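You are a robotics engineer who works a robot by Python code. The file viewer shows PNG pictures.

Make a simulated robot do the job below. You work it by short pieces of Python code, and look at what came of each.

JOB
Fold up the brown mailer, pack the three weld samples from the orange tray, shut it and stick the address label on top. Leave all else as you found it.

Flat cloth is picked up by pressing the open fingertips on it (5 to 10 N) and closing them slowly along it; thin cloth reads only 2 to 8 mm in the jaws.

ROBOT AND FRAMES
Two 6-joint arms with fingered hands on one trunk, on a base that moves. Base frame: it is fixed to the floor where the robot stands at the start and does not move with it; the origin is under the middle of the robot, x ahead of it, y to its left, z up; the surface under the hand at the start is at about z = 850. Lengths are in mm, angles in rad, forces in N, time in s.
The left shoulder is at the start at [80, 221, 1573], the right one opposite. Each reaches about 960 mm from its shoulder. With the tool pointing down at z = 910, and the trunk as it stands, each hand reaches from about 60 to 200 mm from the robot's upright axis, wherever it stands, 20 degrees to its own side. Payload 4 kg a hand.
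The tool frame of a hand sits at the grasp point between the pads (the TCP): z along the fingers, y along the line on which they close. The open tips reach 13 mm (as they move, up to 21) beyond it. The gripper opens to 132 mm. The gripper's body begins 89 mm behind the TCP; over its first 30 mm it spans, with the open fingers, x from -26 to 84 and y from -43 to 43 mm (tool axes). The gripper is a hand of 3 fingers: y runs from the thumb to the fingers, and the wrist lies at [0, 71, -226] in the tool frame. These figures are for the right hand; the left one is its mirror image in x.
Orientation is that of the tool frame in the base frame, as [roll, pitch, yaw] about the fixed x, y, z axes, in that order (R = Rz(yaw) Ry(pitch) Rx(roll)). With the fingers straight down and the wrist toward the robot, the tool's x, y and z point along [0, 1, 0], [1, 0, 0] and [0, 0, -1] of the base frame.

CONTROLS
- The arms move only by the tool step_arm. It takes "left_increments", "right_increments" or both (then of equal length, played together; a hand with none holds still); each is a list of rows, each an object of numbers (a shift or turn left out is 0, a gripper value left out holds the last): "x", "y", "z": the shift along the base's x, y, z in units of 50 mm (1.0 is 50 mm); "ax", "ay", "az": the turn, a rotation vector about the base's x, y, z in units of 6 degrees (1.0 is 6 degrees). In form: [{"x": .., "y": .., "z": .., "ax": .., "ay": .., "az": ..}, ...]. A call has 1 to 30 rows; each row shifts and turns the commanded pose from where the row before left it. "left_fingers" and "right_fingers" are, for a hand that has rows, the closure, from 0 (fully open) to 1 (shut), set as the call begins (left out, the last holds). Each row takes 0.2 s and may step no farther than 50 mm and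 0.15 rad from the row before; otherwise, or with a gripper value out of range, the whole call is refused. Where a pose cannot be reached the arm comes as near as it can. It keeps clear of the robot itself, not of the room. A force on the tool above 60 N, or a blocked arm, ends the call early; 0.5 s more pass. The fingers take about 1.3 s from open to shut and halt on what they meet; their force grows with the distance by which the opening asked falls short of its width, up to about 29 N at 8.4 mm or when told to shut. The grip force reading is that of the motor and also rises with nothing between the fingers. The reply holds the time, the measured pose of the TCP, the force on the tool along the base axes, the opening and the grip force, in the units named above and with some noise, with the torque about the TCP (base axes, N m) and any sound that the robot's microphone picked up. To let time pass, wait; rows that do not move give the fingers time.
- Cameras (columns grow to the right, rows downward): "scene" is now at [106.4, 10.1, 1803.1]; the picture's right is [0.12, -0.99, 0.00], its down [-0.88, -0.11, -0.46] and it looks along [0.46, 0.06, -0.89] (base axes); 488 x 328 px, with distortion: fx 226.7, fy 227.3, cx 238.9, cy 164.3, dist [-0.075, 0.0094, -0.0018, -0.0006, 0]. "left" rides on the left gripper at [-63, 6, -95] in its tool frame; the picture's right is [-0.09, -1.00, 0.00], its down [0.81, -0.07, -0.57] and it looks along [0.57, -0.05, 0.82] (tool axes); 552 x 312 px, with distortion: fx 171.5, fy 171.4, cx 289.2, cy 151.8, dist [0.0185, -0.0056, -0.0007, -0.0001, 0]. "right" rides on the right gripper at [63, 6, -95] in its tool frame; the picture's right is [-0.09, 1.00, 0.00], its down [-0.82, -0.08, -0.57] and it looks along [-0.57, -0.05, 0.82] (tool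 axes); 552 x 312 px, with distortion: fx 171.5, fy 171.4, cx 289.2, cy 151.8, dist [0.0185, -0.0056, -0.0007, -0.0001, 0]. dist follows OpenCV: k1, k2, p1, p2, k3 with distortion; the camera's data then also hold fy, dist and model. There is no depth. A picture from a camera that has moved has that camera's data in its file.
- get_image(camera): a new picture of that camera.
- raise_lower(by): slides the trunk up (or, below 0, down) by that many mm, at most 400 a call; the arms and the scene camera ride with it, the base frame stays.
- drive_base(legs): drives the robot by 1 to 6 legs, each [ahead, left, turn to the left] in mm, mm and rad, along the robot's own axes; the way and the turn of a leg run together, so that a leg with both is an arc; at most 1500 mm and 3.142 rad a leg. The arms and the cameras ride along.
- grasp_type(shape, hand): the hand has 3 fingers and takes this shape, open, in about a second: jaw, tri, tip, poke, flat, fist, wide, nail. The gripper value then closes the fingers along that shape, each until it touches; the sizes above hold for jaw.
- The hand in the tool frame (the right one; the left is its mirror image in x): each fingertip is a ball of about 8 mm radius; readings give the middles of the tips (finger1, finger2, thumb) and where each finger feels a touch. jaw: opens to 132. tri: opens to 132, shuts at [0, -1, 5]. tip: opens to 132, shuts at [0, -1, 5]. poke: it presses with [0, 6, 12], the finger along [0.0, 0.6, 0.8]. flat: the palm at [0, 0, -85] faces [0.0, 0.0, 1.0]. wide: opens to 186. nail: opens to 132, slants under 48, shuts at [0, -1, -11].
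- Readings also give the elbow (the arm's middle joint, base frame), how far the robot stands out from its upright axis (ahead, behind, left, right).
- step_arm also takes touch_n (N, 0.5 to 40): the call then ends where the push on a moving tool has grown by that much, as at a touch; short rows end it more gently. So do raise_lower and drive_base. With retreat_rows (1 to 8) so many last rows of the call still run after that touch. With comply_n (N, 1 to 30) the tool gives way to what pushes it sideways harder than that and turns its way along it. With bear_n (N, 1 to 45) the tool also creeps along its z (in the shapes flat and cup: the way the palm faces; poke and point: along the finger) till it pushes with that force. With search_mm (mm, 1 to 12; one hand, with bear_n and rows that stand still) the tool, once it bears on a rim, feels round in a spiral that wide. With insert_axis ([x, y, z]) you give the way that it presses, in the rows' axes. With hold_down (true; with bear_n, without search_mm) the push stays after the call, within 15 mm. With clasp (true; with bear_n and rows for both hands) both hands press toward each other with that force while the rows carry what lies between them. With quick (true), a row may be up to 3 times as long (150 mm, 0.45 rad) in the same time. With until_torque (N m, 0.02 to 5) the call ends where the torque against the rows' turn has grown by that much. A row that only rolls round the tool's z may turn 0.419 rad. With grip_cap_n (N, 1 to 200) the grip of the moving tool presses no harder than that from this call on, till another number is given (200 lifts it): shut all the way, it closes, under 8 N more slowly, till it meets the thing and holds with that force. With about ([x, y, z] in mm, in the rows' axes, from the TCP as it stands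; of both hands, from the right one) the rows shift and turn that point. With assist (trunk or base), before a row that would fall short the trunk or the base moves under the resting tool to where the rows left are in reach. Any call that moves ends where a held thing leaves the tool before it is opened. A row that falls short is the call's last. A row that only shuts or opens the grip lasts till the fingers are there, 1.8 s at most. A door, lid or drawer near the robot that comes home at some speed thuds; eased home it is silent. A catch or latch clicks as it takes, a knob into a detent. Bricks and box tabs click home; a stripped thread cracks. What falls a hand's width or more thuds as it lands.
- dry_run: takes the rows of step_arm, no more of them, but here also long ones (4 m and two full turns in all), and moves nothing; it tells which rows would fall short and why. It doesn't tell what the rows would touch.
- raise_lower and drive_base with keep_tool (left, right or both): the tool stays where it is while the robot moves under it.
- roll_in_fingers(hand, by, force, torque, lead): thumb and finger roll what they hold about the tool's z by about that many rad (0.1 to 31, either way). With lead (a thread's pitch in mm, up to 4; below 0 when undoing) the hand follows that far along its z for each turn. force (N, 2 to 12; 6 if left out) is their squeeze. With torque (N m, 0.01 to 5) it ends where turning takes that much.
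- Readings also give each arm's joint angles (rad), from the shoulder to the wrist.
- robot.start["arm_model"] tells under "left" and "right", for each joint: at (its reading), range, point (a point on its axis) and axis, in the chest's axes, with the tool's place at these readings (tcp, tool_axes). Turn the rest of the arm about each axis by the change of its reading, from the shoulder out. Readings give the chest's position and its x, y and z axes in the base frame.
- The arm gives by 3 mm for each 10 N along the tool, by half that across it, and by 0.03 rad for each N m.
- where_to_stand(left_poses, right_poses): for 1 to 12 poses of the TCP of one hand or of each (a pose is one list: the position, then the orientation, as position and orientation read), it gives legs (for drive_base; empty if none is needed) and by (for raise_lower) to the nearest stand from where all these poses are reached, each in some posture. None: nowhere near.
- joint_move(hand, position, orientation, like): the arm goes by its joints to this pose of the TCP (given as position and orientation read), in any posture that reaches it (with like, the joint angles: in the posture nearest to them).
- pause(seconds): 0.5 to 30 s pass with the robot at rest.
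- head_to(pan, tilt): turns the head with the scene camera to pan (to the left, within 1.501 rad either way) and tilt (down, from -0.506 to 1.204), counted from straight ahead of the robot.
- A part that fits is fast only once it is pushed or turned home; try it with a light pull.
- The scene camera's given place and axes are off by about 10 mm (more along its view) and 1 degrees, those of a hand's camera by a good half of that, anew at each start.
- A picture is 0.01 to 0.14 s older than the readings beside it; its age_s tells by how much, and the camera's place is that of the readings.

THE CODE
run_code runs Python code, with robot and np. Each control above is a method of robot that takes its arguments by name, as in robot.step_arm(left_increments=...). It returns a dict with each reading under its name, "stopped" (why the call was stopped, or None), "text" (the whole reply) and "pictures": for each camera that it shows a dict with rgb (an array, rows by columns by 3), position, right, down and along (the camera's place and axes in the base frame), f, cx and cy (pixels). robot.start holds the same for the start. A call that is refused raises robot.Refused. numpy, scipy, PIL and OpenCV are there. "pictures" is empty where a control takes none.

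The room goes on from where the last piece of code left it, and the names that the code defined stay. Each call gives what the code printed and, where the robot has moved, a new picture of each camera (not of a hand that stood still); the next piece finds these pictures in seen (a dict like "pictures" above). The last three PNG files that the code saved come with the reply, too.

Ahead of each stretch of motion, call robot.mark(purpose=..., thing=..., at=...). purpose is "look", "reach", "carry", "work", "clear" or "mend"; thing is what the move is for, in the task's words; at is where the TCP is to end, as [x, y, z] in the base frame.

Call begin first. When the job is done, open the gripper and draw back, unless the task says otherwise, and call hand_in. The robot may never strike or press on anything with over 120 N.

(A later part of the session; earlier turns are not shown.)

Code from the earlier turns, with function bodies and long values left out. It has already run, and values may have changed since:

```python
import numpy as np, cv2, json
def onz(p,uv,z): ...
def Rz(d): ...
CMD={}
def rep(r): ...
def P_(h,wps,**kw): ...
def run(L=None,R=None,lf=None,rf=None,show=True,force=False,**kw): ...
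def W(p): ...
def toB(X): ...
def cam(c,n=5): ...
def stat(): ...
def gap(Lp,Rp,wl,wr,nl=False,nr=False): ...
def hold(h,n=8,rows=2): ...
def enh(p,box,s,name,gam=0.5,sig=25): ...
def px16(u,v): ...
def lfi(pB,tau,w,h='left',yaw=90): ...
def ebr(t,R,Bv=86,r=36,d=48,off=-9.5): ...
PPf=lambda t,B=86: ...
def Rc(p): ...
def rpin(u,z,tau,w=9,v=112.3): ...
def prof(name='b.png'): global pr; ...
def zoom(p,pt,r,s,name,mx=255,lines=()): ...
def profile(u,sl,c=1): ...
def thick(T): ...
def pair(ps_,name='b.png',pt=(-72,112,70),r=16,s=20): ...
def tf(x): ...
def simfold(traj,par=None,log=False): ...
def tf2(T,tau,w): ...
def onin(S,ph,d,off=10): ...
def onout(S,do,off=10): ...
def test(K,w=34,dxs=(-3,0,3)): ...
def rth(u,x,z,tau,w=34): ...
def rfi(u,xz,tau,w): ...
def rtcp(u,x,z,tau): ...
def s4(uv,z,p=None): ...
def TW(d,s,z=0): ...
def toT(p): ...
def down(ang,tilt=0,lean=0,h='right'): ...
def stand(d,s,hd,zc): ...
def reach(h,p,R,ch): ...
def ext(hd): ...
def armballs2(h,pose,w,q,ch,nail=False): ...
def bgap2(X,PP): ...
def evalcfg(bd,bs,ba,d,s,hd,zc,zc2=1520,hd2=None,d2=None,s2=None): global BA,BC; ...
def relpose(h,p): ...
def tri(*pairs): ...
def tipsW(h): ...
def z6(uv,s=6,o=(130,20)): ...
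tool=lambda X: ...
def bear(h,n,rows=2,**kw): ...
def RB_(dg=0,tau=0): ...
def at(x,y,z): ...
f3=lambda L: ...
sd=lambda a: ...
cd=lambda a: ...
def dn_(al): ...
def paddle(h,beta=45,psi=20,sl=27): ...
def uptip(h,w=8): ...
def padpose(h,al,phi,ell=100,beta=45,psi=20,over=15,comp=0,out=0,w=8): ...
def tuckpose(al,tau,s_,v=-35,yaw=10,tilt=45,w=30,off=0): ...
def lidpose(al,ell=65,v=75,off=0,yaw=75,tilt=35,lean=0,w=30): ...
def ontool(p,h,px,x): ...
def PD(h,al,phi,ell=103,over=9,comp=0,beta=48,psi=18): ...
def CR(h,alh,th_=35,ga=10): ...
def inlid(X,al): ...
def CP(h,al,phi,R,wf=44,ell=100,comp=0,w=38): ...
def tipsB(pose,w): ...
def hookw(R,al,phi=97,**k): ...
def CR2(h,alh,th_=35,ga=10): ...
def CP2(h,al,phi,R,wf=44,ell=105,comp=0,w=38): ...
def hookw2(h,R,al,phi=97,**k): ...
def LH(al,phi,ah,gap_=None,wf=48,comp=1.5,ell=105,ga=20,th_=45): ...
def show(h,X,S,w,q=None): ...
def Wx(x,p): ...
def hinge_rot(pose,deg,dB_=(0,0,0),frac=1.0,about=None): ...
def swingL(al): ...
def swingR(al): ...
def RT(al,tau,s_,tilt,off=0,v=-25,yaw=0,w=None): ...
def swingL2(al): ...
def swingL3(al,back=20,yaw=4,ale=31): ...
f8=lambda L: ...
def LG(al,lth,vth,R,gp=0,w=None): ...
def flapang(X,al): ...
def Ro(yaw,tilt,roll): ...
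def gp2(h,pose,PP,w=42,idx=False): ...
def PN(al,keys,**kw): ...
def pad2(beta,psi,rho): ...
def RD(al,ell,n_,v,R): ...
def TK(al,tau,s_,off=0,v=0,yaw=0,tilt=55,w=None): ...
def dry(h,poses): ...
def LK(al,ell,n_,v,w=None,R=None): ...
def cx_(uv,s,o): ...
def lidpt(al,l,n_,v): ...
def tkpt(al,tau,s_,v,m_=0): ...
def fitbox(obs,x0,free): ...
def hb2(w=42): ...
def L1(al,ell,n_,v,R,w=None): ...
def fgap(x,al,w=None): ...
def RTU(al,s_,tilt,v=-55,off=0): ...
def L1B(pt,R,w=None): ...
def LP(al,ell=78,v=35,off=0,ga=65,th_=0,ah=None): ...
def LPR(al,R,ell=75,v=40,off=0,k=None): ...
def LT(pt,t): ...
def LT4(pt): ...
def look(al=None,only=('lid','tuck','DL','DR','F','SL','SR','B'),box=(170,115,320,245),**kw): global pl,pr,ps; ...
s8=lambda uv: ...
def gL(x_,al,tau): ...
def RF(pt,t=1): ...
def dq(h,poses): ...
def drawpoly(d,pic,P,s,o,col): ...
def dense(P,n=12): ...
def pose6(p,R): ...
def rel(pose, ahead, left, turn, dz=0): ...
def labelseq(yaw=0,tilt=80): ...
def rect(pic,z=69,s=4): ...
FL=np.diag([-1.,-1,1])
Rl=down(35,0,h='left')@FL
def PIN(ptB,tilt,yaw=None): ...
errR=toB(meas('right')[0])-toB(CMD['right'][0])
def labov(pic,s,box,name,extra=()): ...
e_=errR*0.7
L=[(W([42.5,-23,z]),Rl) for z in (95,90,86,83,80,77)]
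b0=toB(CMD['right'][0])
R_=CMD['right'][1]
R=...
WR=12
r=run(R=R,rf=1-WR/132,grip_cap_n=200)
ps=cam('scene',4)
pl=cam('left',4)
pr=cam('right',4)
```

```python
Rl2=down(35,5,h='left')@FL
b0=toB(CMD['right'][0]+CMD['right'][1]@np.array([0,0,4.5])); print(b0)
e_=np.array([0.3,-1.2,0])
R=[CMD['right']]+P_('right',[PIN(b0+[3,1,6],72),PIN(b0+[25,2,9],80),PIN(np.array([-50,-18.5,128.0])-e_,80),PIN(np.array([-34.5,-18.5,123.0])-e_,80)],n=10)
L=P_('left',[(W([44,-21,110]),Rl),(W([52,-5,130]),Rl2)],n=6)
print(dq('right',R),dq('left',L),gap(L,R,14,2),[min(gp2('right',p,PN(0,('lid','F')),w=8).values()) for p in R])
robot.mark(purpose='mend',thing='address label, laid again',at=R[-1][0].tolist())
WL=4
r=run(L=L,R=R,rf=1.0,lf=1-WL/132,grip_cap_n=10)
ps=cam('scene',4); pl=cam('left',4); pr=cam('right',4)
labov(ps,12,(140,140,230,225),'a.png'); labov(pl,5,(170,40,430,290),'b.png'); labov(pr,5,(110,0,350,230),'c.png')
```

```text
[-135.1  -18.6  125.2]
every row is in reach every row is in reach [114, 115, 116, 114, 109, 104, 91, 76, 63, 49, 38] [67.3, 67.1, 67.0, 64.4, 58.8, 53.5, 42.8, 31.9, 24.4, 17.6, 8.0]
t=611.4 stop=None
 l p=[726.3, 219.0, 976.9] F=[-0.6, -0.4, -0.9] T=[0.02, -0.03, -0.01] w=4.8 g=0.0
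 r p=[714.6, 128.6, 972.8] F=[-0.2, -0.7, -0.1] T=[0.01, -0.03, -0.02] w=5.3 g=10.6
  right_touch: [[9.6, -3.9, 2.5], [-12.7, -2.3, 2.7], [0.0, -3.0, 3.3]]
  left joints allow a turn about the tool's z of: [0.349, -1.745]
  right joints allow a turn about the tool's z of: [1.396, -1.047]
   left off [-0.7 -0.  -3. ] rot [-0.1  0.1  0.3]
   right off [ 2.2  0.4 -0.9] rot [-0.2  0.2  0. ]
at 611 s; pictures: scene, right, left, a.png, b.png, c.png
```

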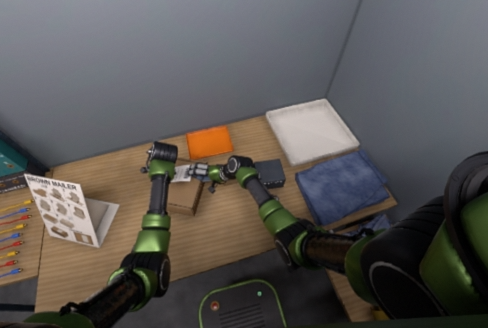

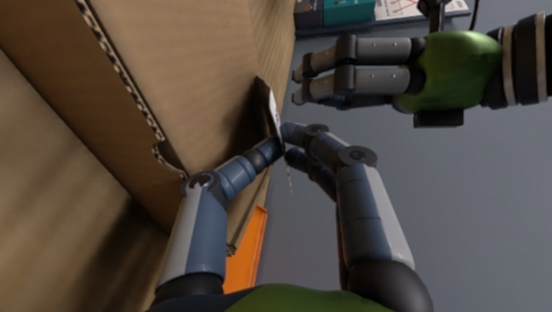

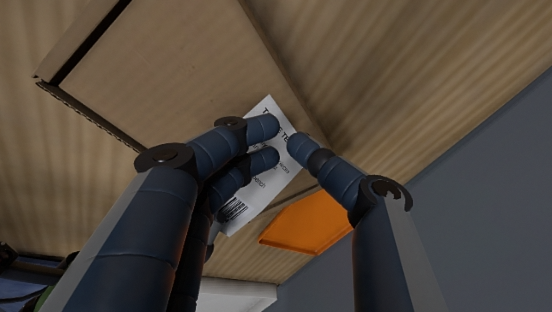

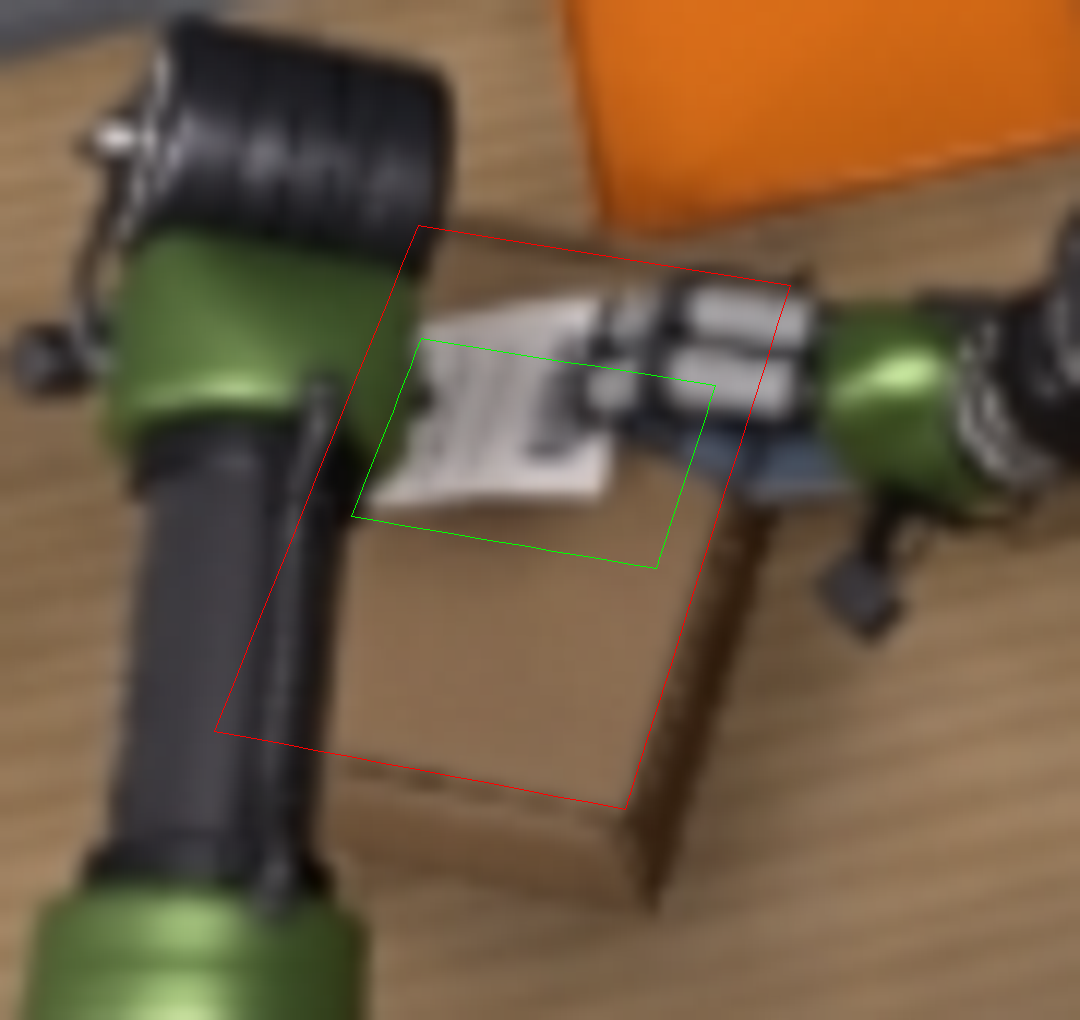

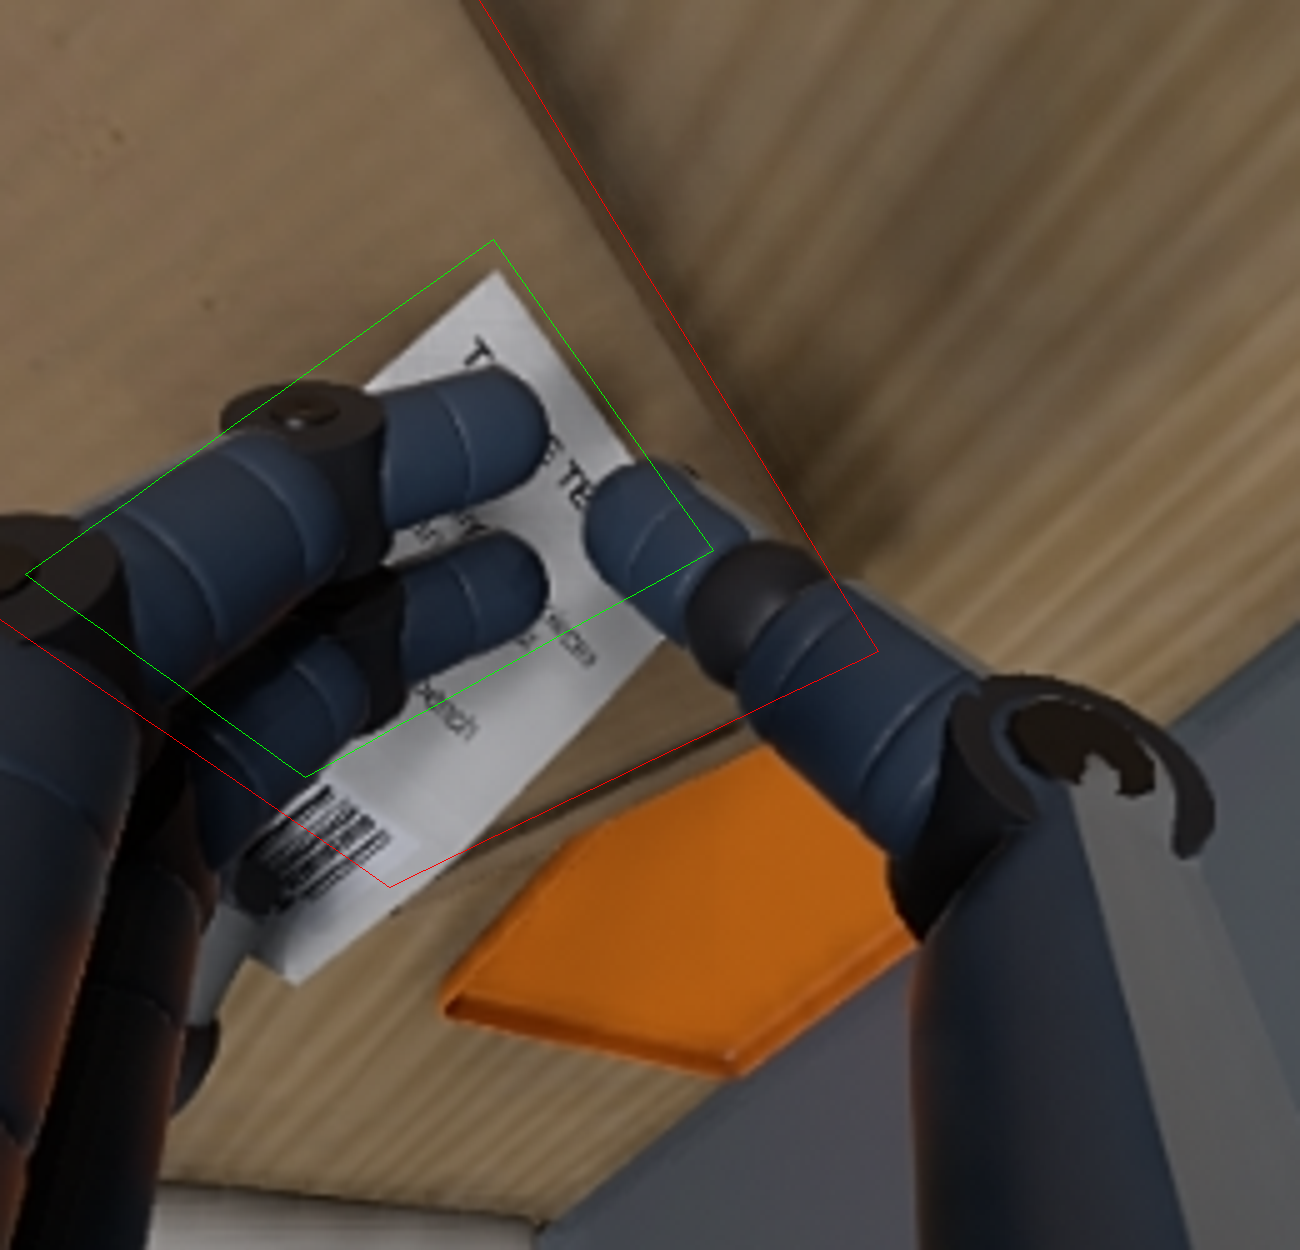

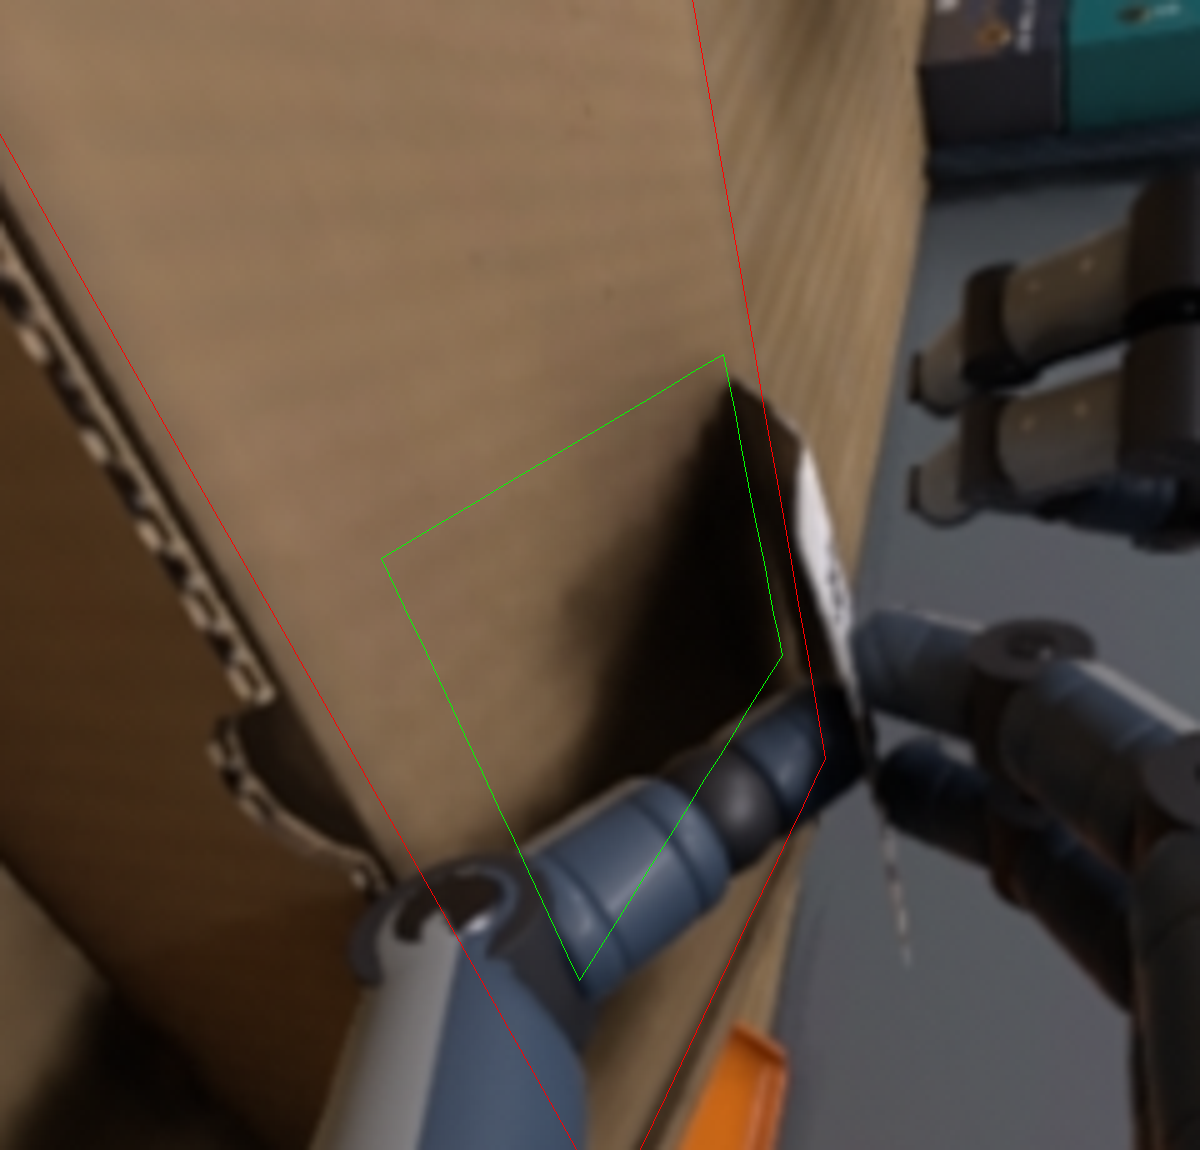

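```python
X,e=tri((pl,cx_((497,270),5,np.array([170,40]))),(pr,cx_((728,376),5,np.array([110,0])))); print(toB(X).round(1),e)
def PINr(ptB,tilt,roll): 
    p,R_=PIN(ptB,tilt); return (p,R_@Rz(roll))
e_=np.array([0.3,-1.8,0])
R=[PINr(np.array([u,-18.5,z])-e_,t,ro) for u,z,t,ro in [(-34.5,121,80,1.5),(-34.7,118,79,3),(-35.2,114.5,76,3),(-35.8,111.5,72,3),(-36.3,108.8,68,3),(-36.8,106.5,65,3),(-37,105.3,63,3)]]
L=P_('left',[(W([45,-14,120]),Rl2),(W([35,-22,101]),Rl2)],n=7)
print(dq('right',R),dq('left',L),gap(L+[(W([35,-22,84]),Rl2)],R,4,5),[min(gp2('right',p,PN(0,('lid','F')),w=8).values()) for p in R])
```

```text
[54.8 13.9 70.6] [0.1, 0.1]
every row is in reach every row is in reach [35, 33, 30, 27, 24, 21, 18, 9] [6.2, 4.8, 4.1, 5.1, 5.8, 5.3, 5.3]
at 611 s; pictures: scene
```

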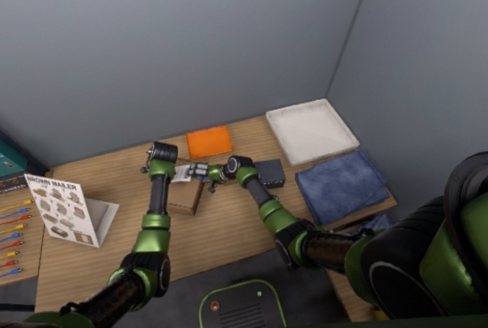

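```python
Rl2=down(35,3,h='left')@FL
R=[PINr(np.array([u,v,z])-e_,t,ro) for u,v,z,t,ro in [(-34,-17,122.5,80,2),(-34,-16,119,79,3),(-34.5,-16,114.5,76,3),(-35.2,-16,111.5,72,3),(-35.8,-16,108.8,68,3),(-36.3,-16,106.5,65,3),(-36.5,-16,105.3,63,3)]]
L=P_('left',[(W([45,-14,120]),Rl2),(W([35.5,-21,101]),Rl2)],n=7)
print(gap([(W([35.5,-21,84]),Rl2)],R[-1:],4,5))
r=run(L=L,R=R)
stat()
pl=cam('left',4); pr=cam('right',4)
labov(pl,5,(170,40,430,290),'b.png'); labov(pr,5,(110,0,350,230),'c.png')
print(toB(onz(pl,cx_((470,170),5,np.array([170,40])),71)[0]))
```

```text
[11]
t=613.5 stop=None
 l p=[738.3, 199.3, 946.4] F=[-0.4, 0.0, 0.4] T=[0.02, -0.01, 0.01] w=4.8 g=0.1
 r p=[712.5, 126.6, 957.5] F=[0.3, -0.5, -1.0] T=[-0.01, 0.04, 0.0] w=4.2 g=10.0
  right_touch: [[9.5, -3.7, 3.0], [-11.9, -2.9, 3.7], [1.5, -4.3, 3.5]]
  left joints allow a turn about the tool's z of: [0.524, -1.92]
  right joints allow a turn about the tool's z of: [4.189, -1.571]
   left off [ 0.8  0.7 -4.5] rot [-0.   0.1  0.2]
   right off [ 3.5 -0.9  0.3] rot [-0.  -0.2 -0.1]
left tips [[35.5, -5.6, 91.2], [22.5, -25.7, 91.6], [44.8, -27.9, 92.6]] F_B [-0.1  0.4  0.4] touch None
right tips [[-35.6, -6.3, 108.2], [-36.0, -29.8, 109.4], [-43.3, -17.4, 97.5]] F_B [-0.4 -0.4 -1. ] touch [[-39.4, -8.2, 103.4], [-39.0, -29.6, 102.8], [-39.5, -16.1, 102.3]]
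[-107.1  -78.8 -778.9]
at 613 s; pictures: scene, right, left, b.png, c.png
```

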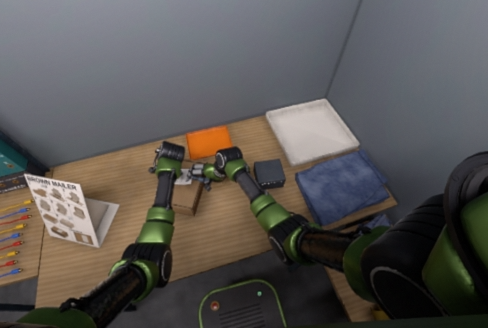

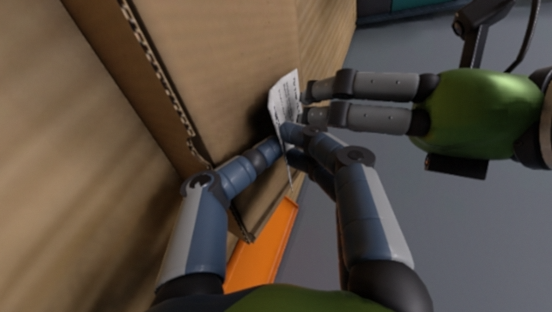

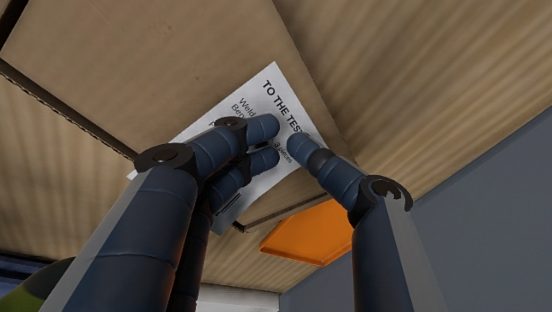

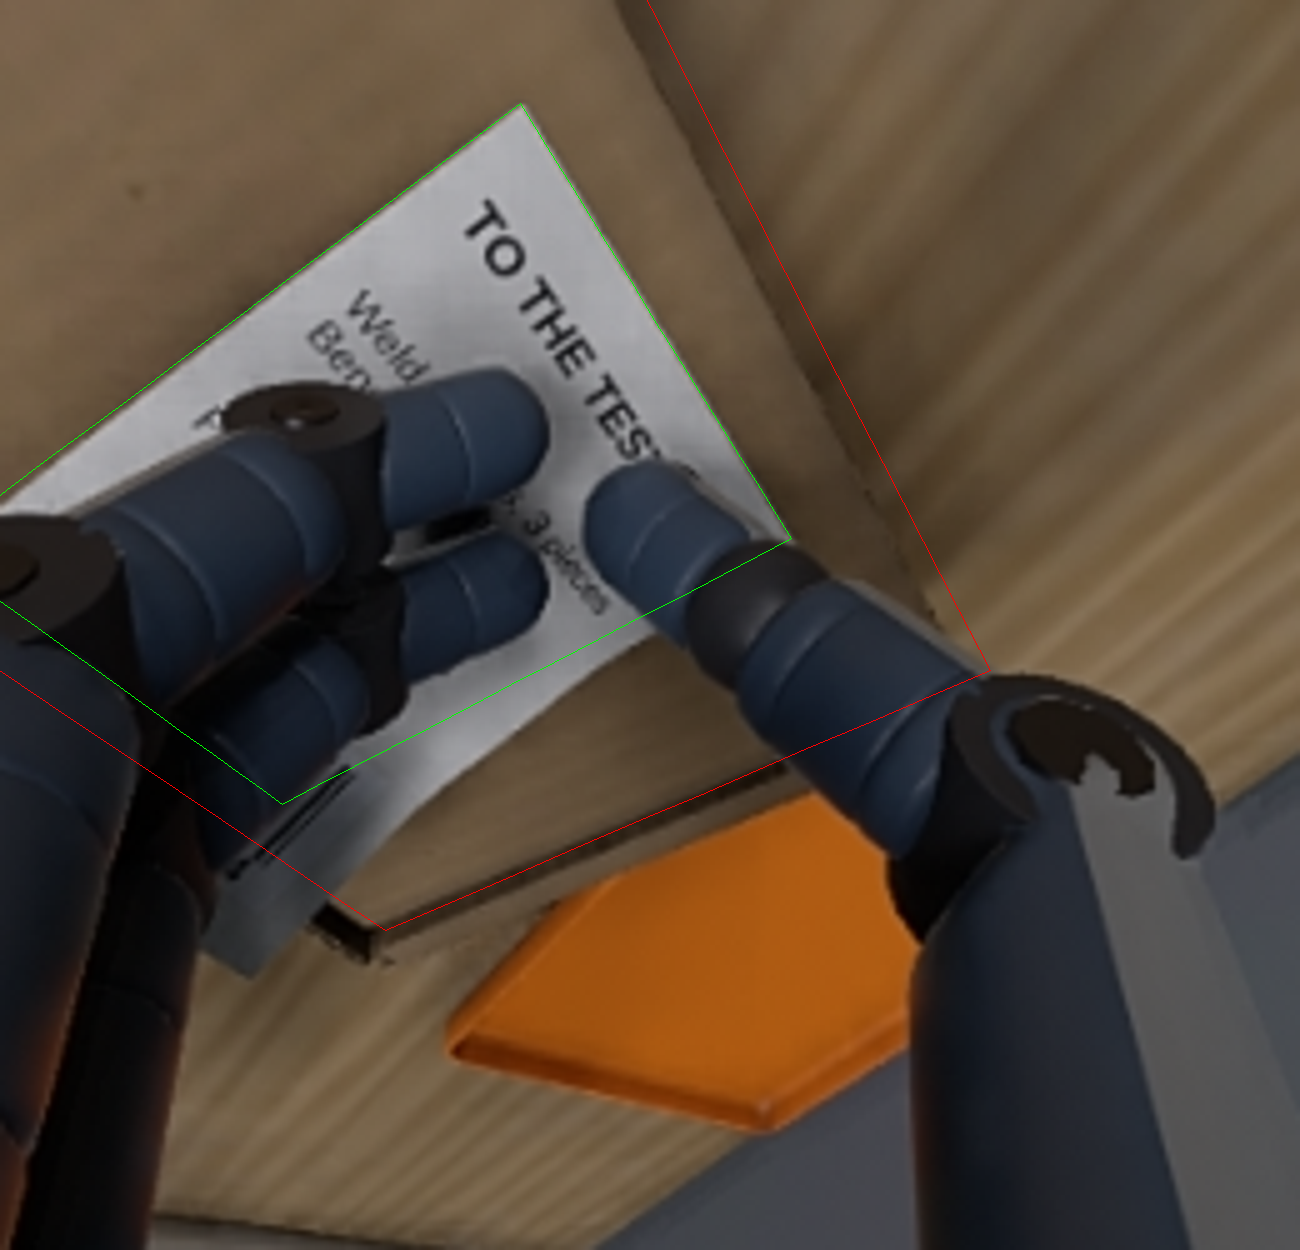

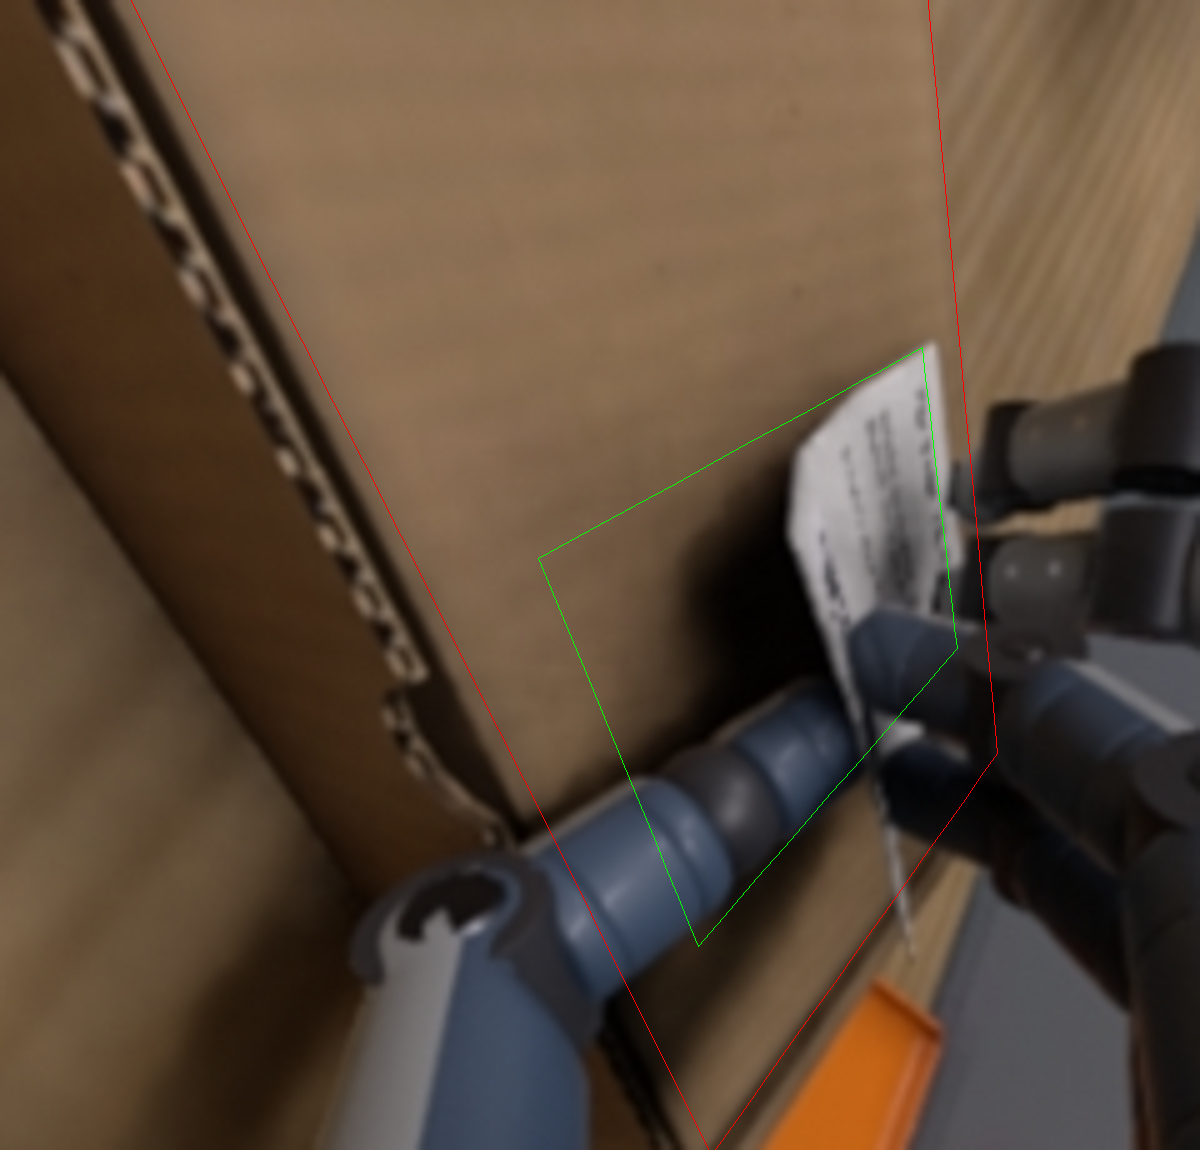

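```python
L=[(W([35,-21,z]),Rl2) for z in (97,93.5,90.5,88,86,84,82,80)]
robot.mark(purpose='work',thing='address label, pressed on',at=W([35,-21,85]).tolist())
r=run(L=L,touch_n=6)
r=hold('left',13,rows=5); rep(r); print(r.get('heard'))
stat()
pl=cam('left',4); pr=cam('right',4)
labov(pl,5,(170,40,430,290),'b.png'); labov(pr,5,(110,0,350,230),'c.png')
```

```text
t=615.4 stop=stopped in row 7 (left hand): the force on the tool changed by as much as was asked; the commanded pose now lies on the row's line, as far along as the tool got
 l p=[739.4, 198.9, 935.3] F=[0.0, 0.0, 2.0] T=[-0.03, 0.04, -0.06] w=4.2 g=0.0
 r p=[712.2, 126.5, 957.3] F=[-1.8, 0.6, -0.2] T=[-0.02, 0.04, -0.01] w=4.1 g=10.4
  left_touch: [[-14.8, 8.7, 14.7], None, None]
  right_touch: [[10.1, -3.1, 2.2], [-12.0, -2.1, 2.6], [0.4, -3.6, 3.1]]
  left joints allow a turn about the tool's z of: [0.524, -1.745]
  stopped in row 7 (left hand): the force on the tool changed by as much as was asked; the commanded pose now lies on the row's line, as far along as the tool got
   left off [2.  0.8 5.4] rot [0.  0.1 0.2]
t=617.1 stop=None
 l p=[739.1, 198.8, 934.9] F=[-3.1, -2.0, 13.8] T=[0.07, 0.18, 0.02] w=2.5 g=0.1
 r p=[710.7, 127.6, 957.4] F=[0.8, 0.4, 0.3] T=[0.04, 0.01, -0.03] w=4.2 g=9.9
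  left_mean force: [-2.9, -1.26, 10.84]
  left_still pressing with: 13
  left_touch: [[-15.1, 8.0, 14.5], [7.2, 9.5, 14.7], [-5.3, -12.3, 14.5]]
  right_mean force: [0.7, 1.38, -0.08]
  right_touch: [[10.8, -4.3, 2.9], [-12.2, -2.7, 2.7], [0.4, -3.9, 3.0]]
  left joints allow a turn about the tool's z of: [0.524, -1.571]
None
left tips [[35.8, -7.5, 79.4], [20.5, -25.5, 79.8], [44.6, -28.8, 81.1]] F_B [-2.8  2.4 13.8] touch [[39.7, -6.0, 70.2], [24.8, -22.7, 69.8], [49.7, -26.2, 71.2]]
right tips [[-35.2, -4.3, 108.1], [-35.6, -27.8, 109.3], [-42.9, -15.4, 97.4]] F_B [ 0.6 -0.7  0.3] touch [[-39.3, -4.8, 102.8], [-39.4, -27.9, 103.3], [-39.3, -15.2, 102.7]]
at 617 s; pictures: scene, left, b.png, c.png
```

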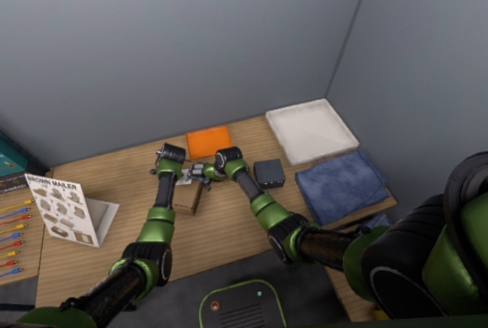

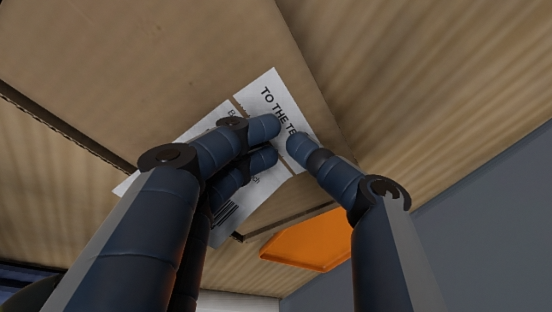

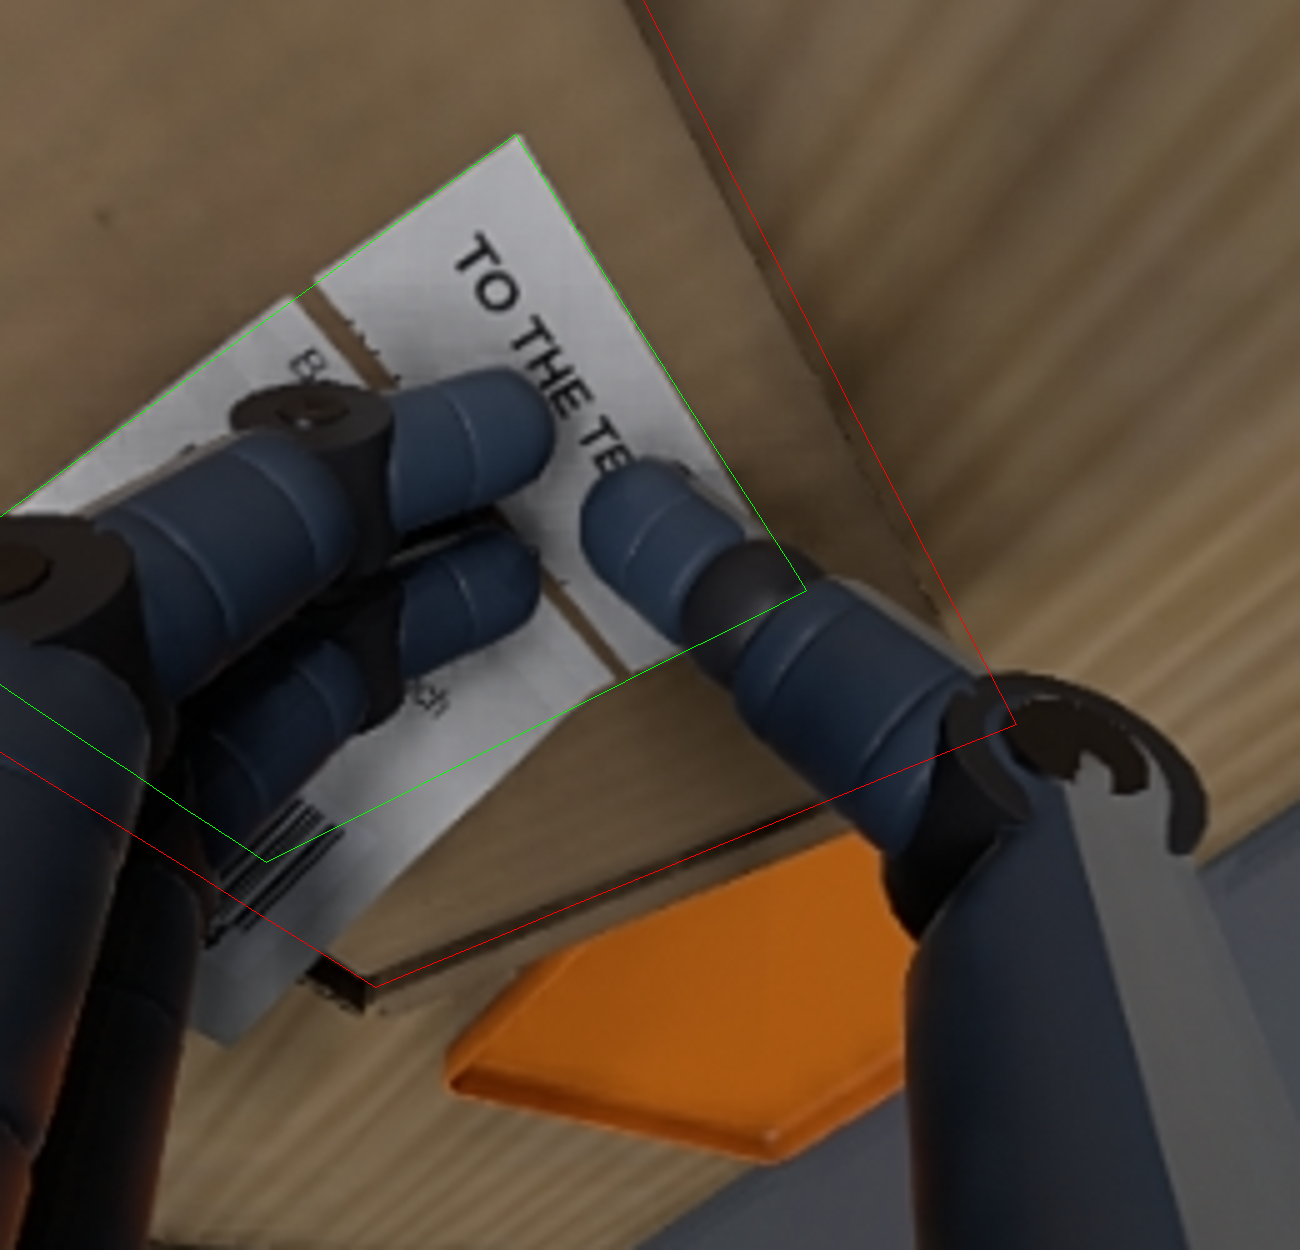

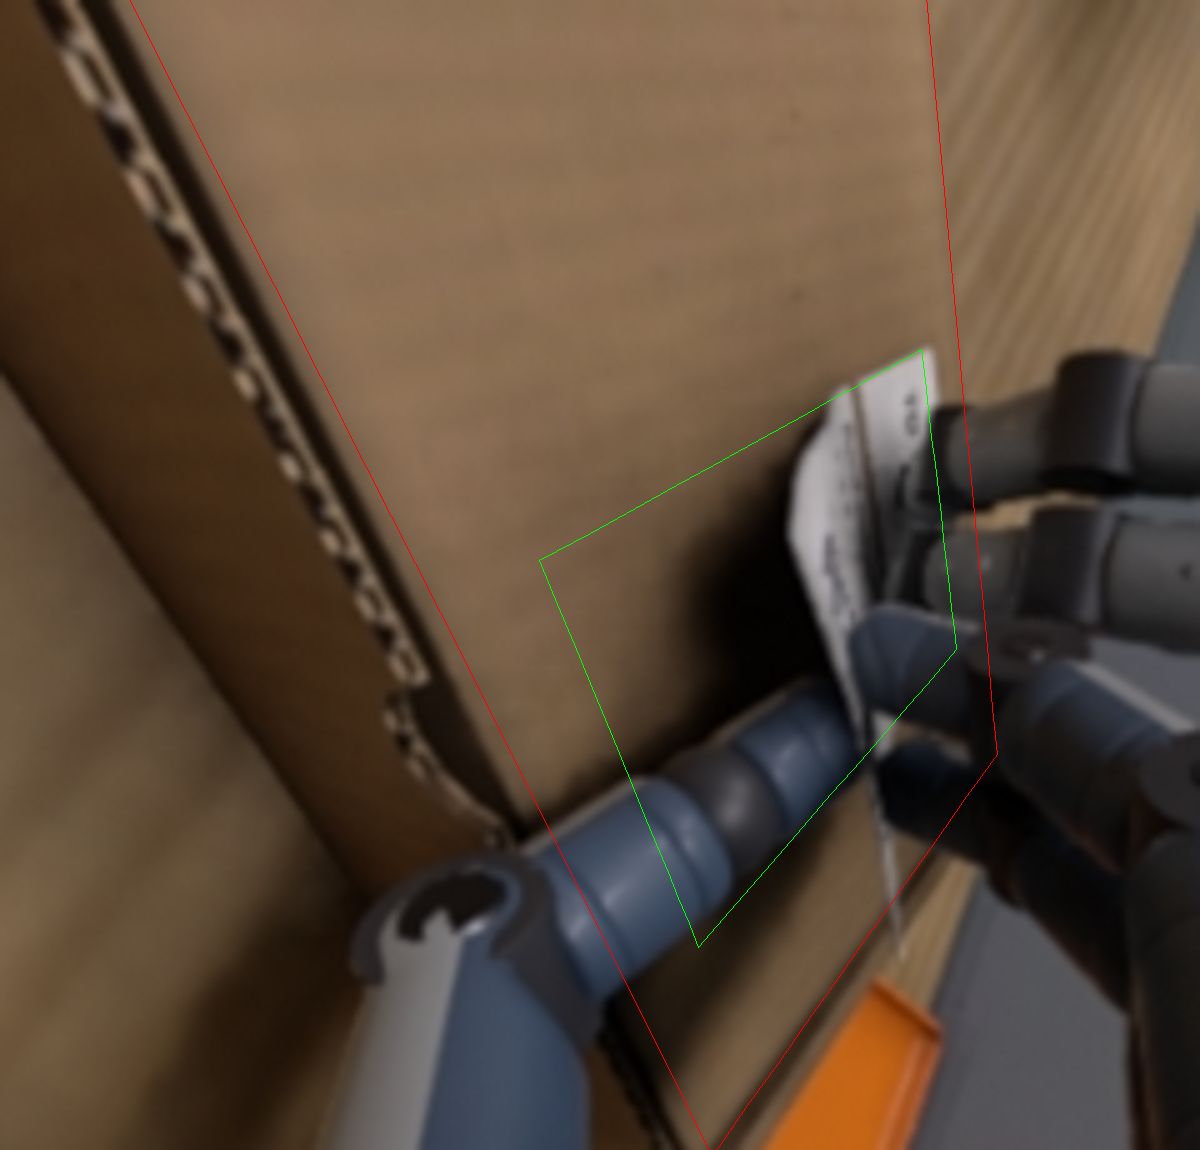

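```python
b0=toB(CMD['right'][0]); R_=CMD['right'][1]
R=[(W(b0+[du,0,dz]),R_) for du,dz in [(0,0.5),(-1,1),(-4,1),(-8,0.5),(-13,0),(-19,-0.5),(-26,-1)]]
print([min(gp2('right',p,PN(0,('lid','F')),w=14).values()) for p in R])
robot.mark(purpose='clear',thing='address label',at=R[-1][0].tolist())
WR=16
r=run(R=R,rf=1-WR/132,grip_cap_n=200,touch_n=5)
stat(); print(r.get('heard'))
pl=cam('left',4); pr=cam('right',4)
labov(pl,5,(170,40,430,290),'b.png'); labov(pr,5,(110,0,350,230),'c.png')
```

```text
[3.9, 4.4, 4.4, 4.0, 4.5, 4.9, 7.2]
t=619.2 stop=stopped in row 5 (right hand): the force on the tool changed by as much as was asked; the commanded pose now lies on the row's line, as far along as the tool got
 l p=[738.8, 197.9, 935.0] F=[-2.6, -0.2, 12.7] T=[0.07, 0.17, 0.06] w=4.0 g=0.0
 r p=[710.4, 124.6, 957.5] F=[1.1, 1.7, -0.8] T=[0.03, 0.01, -0.01] w=15.2 g=0.1
  left_still pressing with: 13
  left_touch: [[-14.1, 7.9, 13.8], [6.8, 7.3, 14.1], [-5.3, -12.0, 15.2]]
  right_touch: [None, None, [0.4, -7.4, 2.7]]
  right joints allow a turn about the tool's z of: [4.189, -1.571]
  stopped in row 5 (right hand): the force on the tool changed by as much as was asked; the commanded pose now lies on the row's line, as far along as the tool got
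   right off [ 8.9 22.   1.3] rot [ 0.1 -0.2 -0.1]
left tips [[34.9, -7.5, 79.5], [19.6, -25.4, 79.9], [44.6, -29.9, 82.0]] F_B [-0.9  2.4 12.7] touch [[38.2, -6.8, 71.0], [25.8, -23.7, 70.6], [48.5, -26.0, 70.5]]
right tips [[-36.1, -4.4, 114.0], [-35.5, -28.8, 114.6], [-48.4, -15.2, 92.1]] F_B [ 1.9 -0.6 -0.8] touch [None, None, [-44.1, -15.6, 99.8]]
None
at 619 s; pictures: scene, right, b.png, c.png
```

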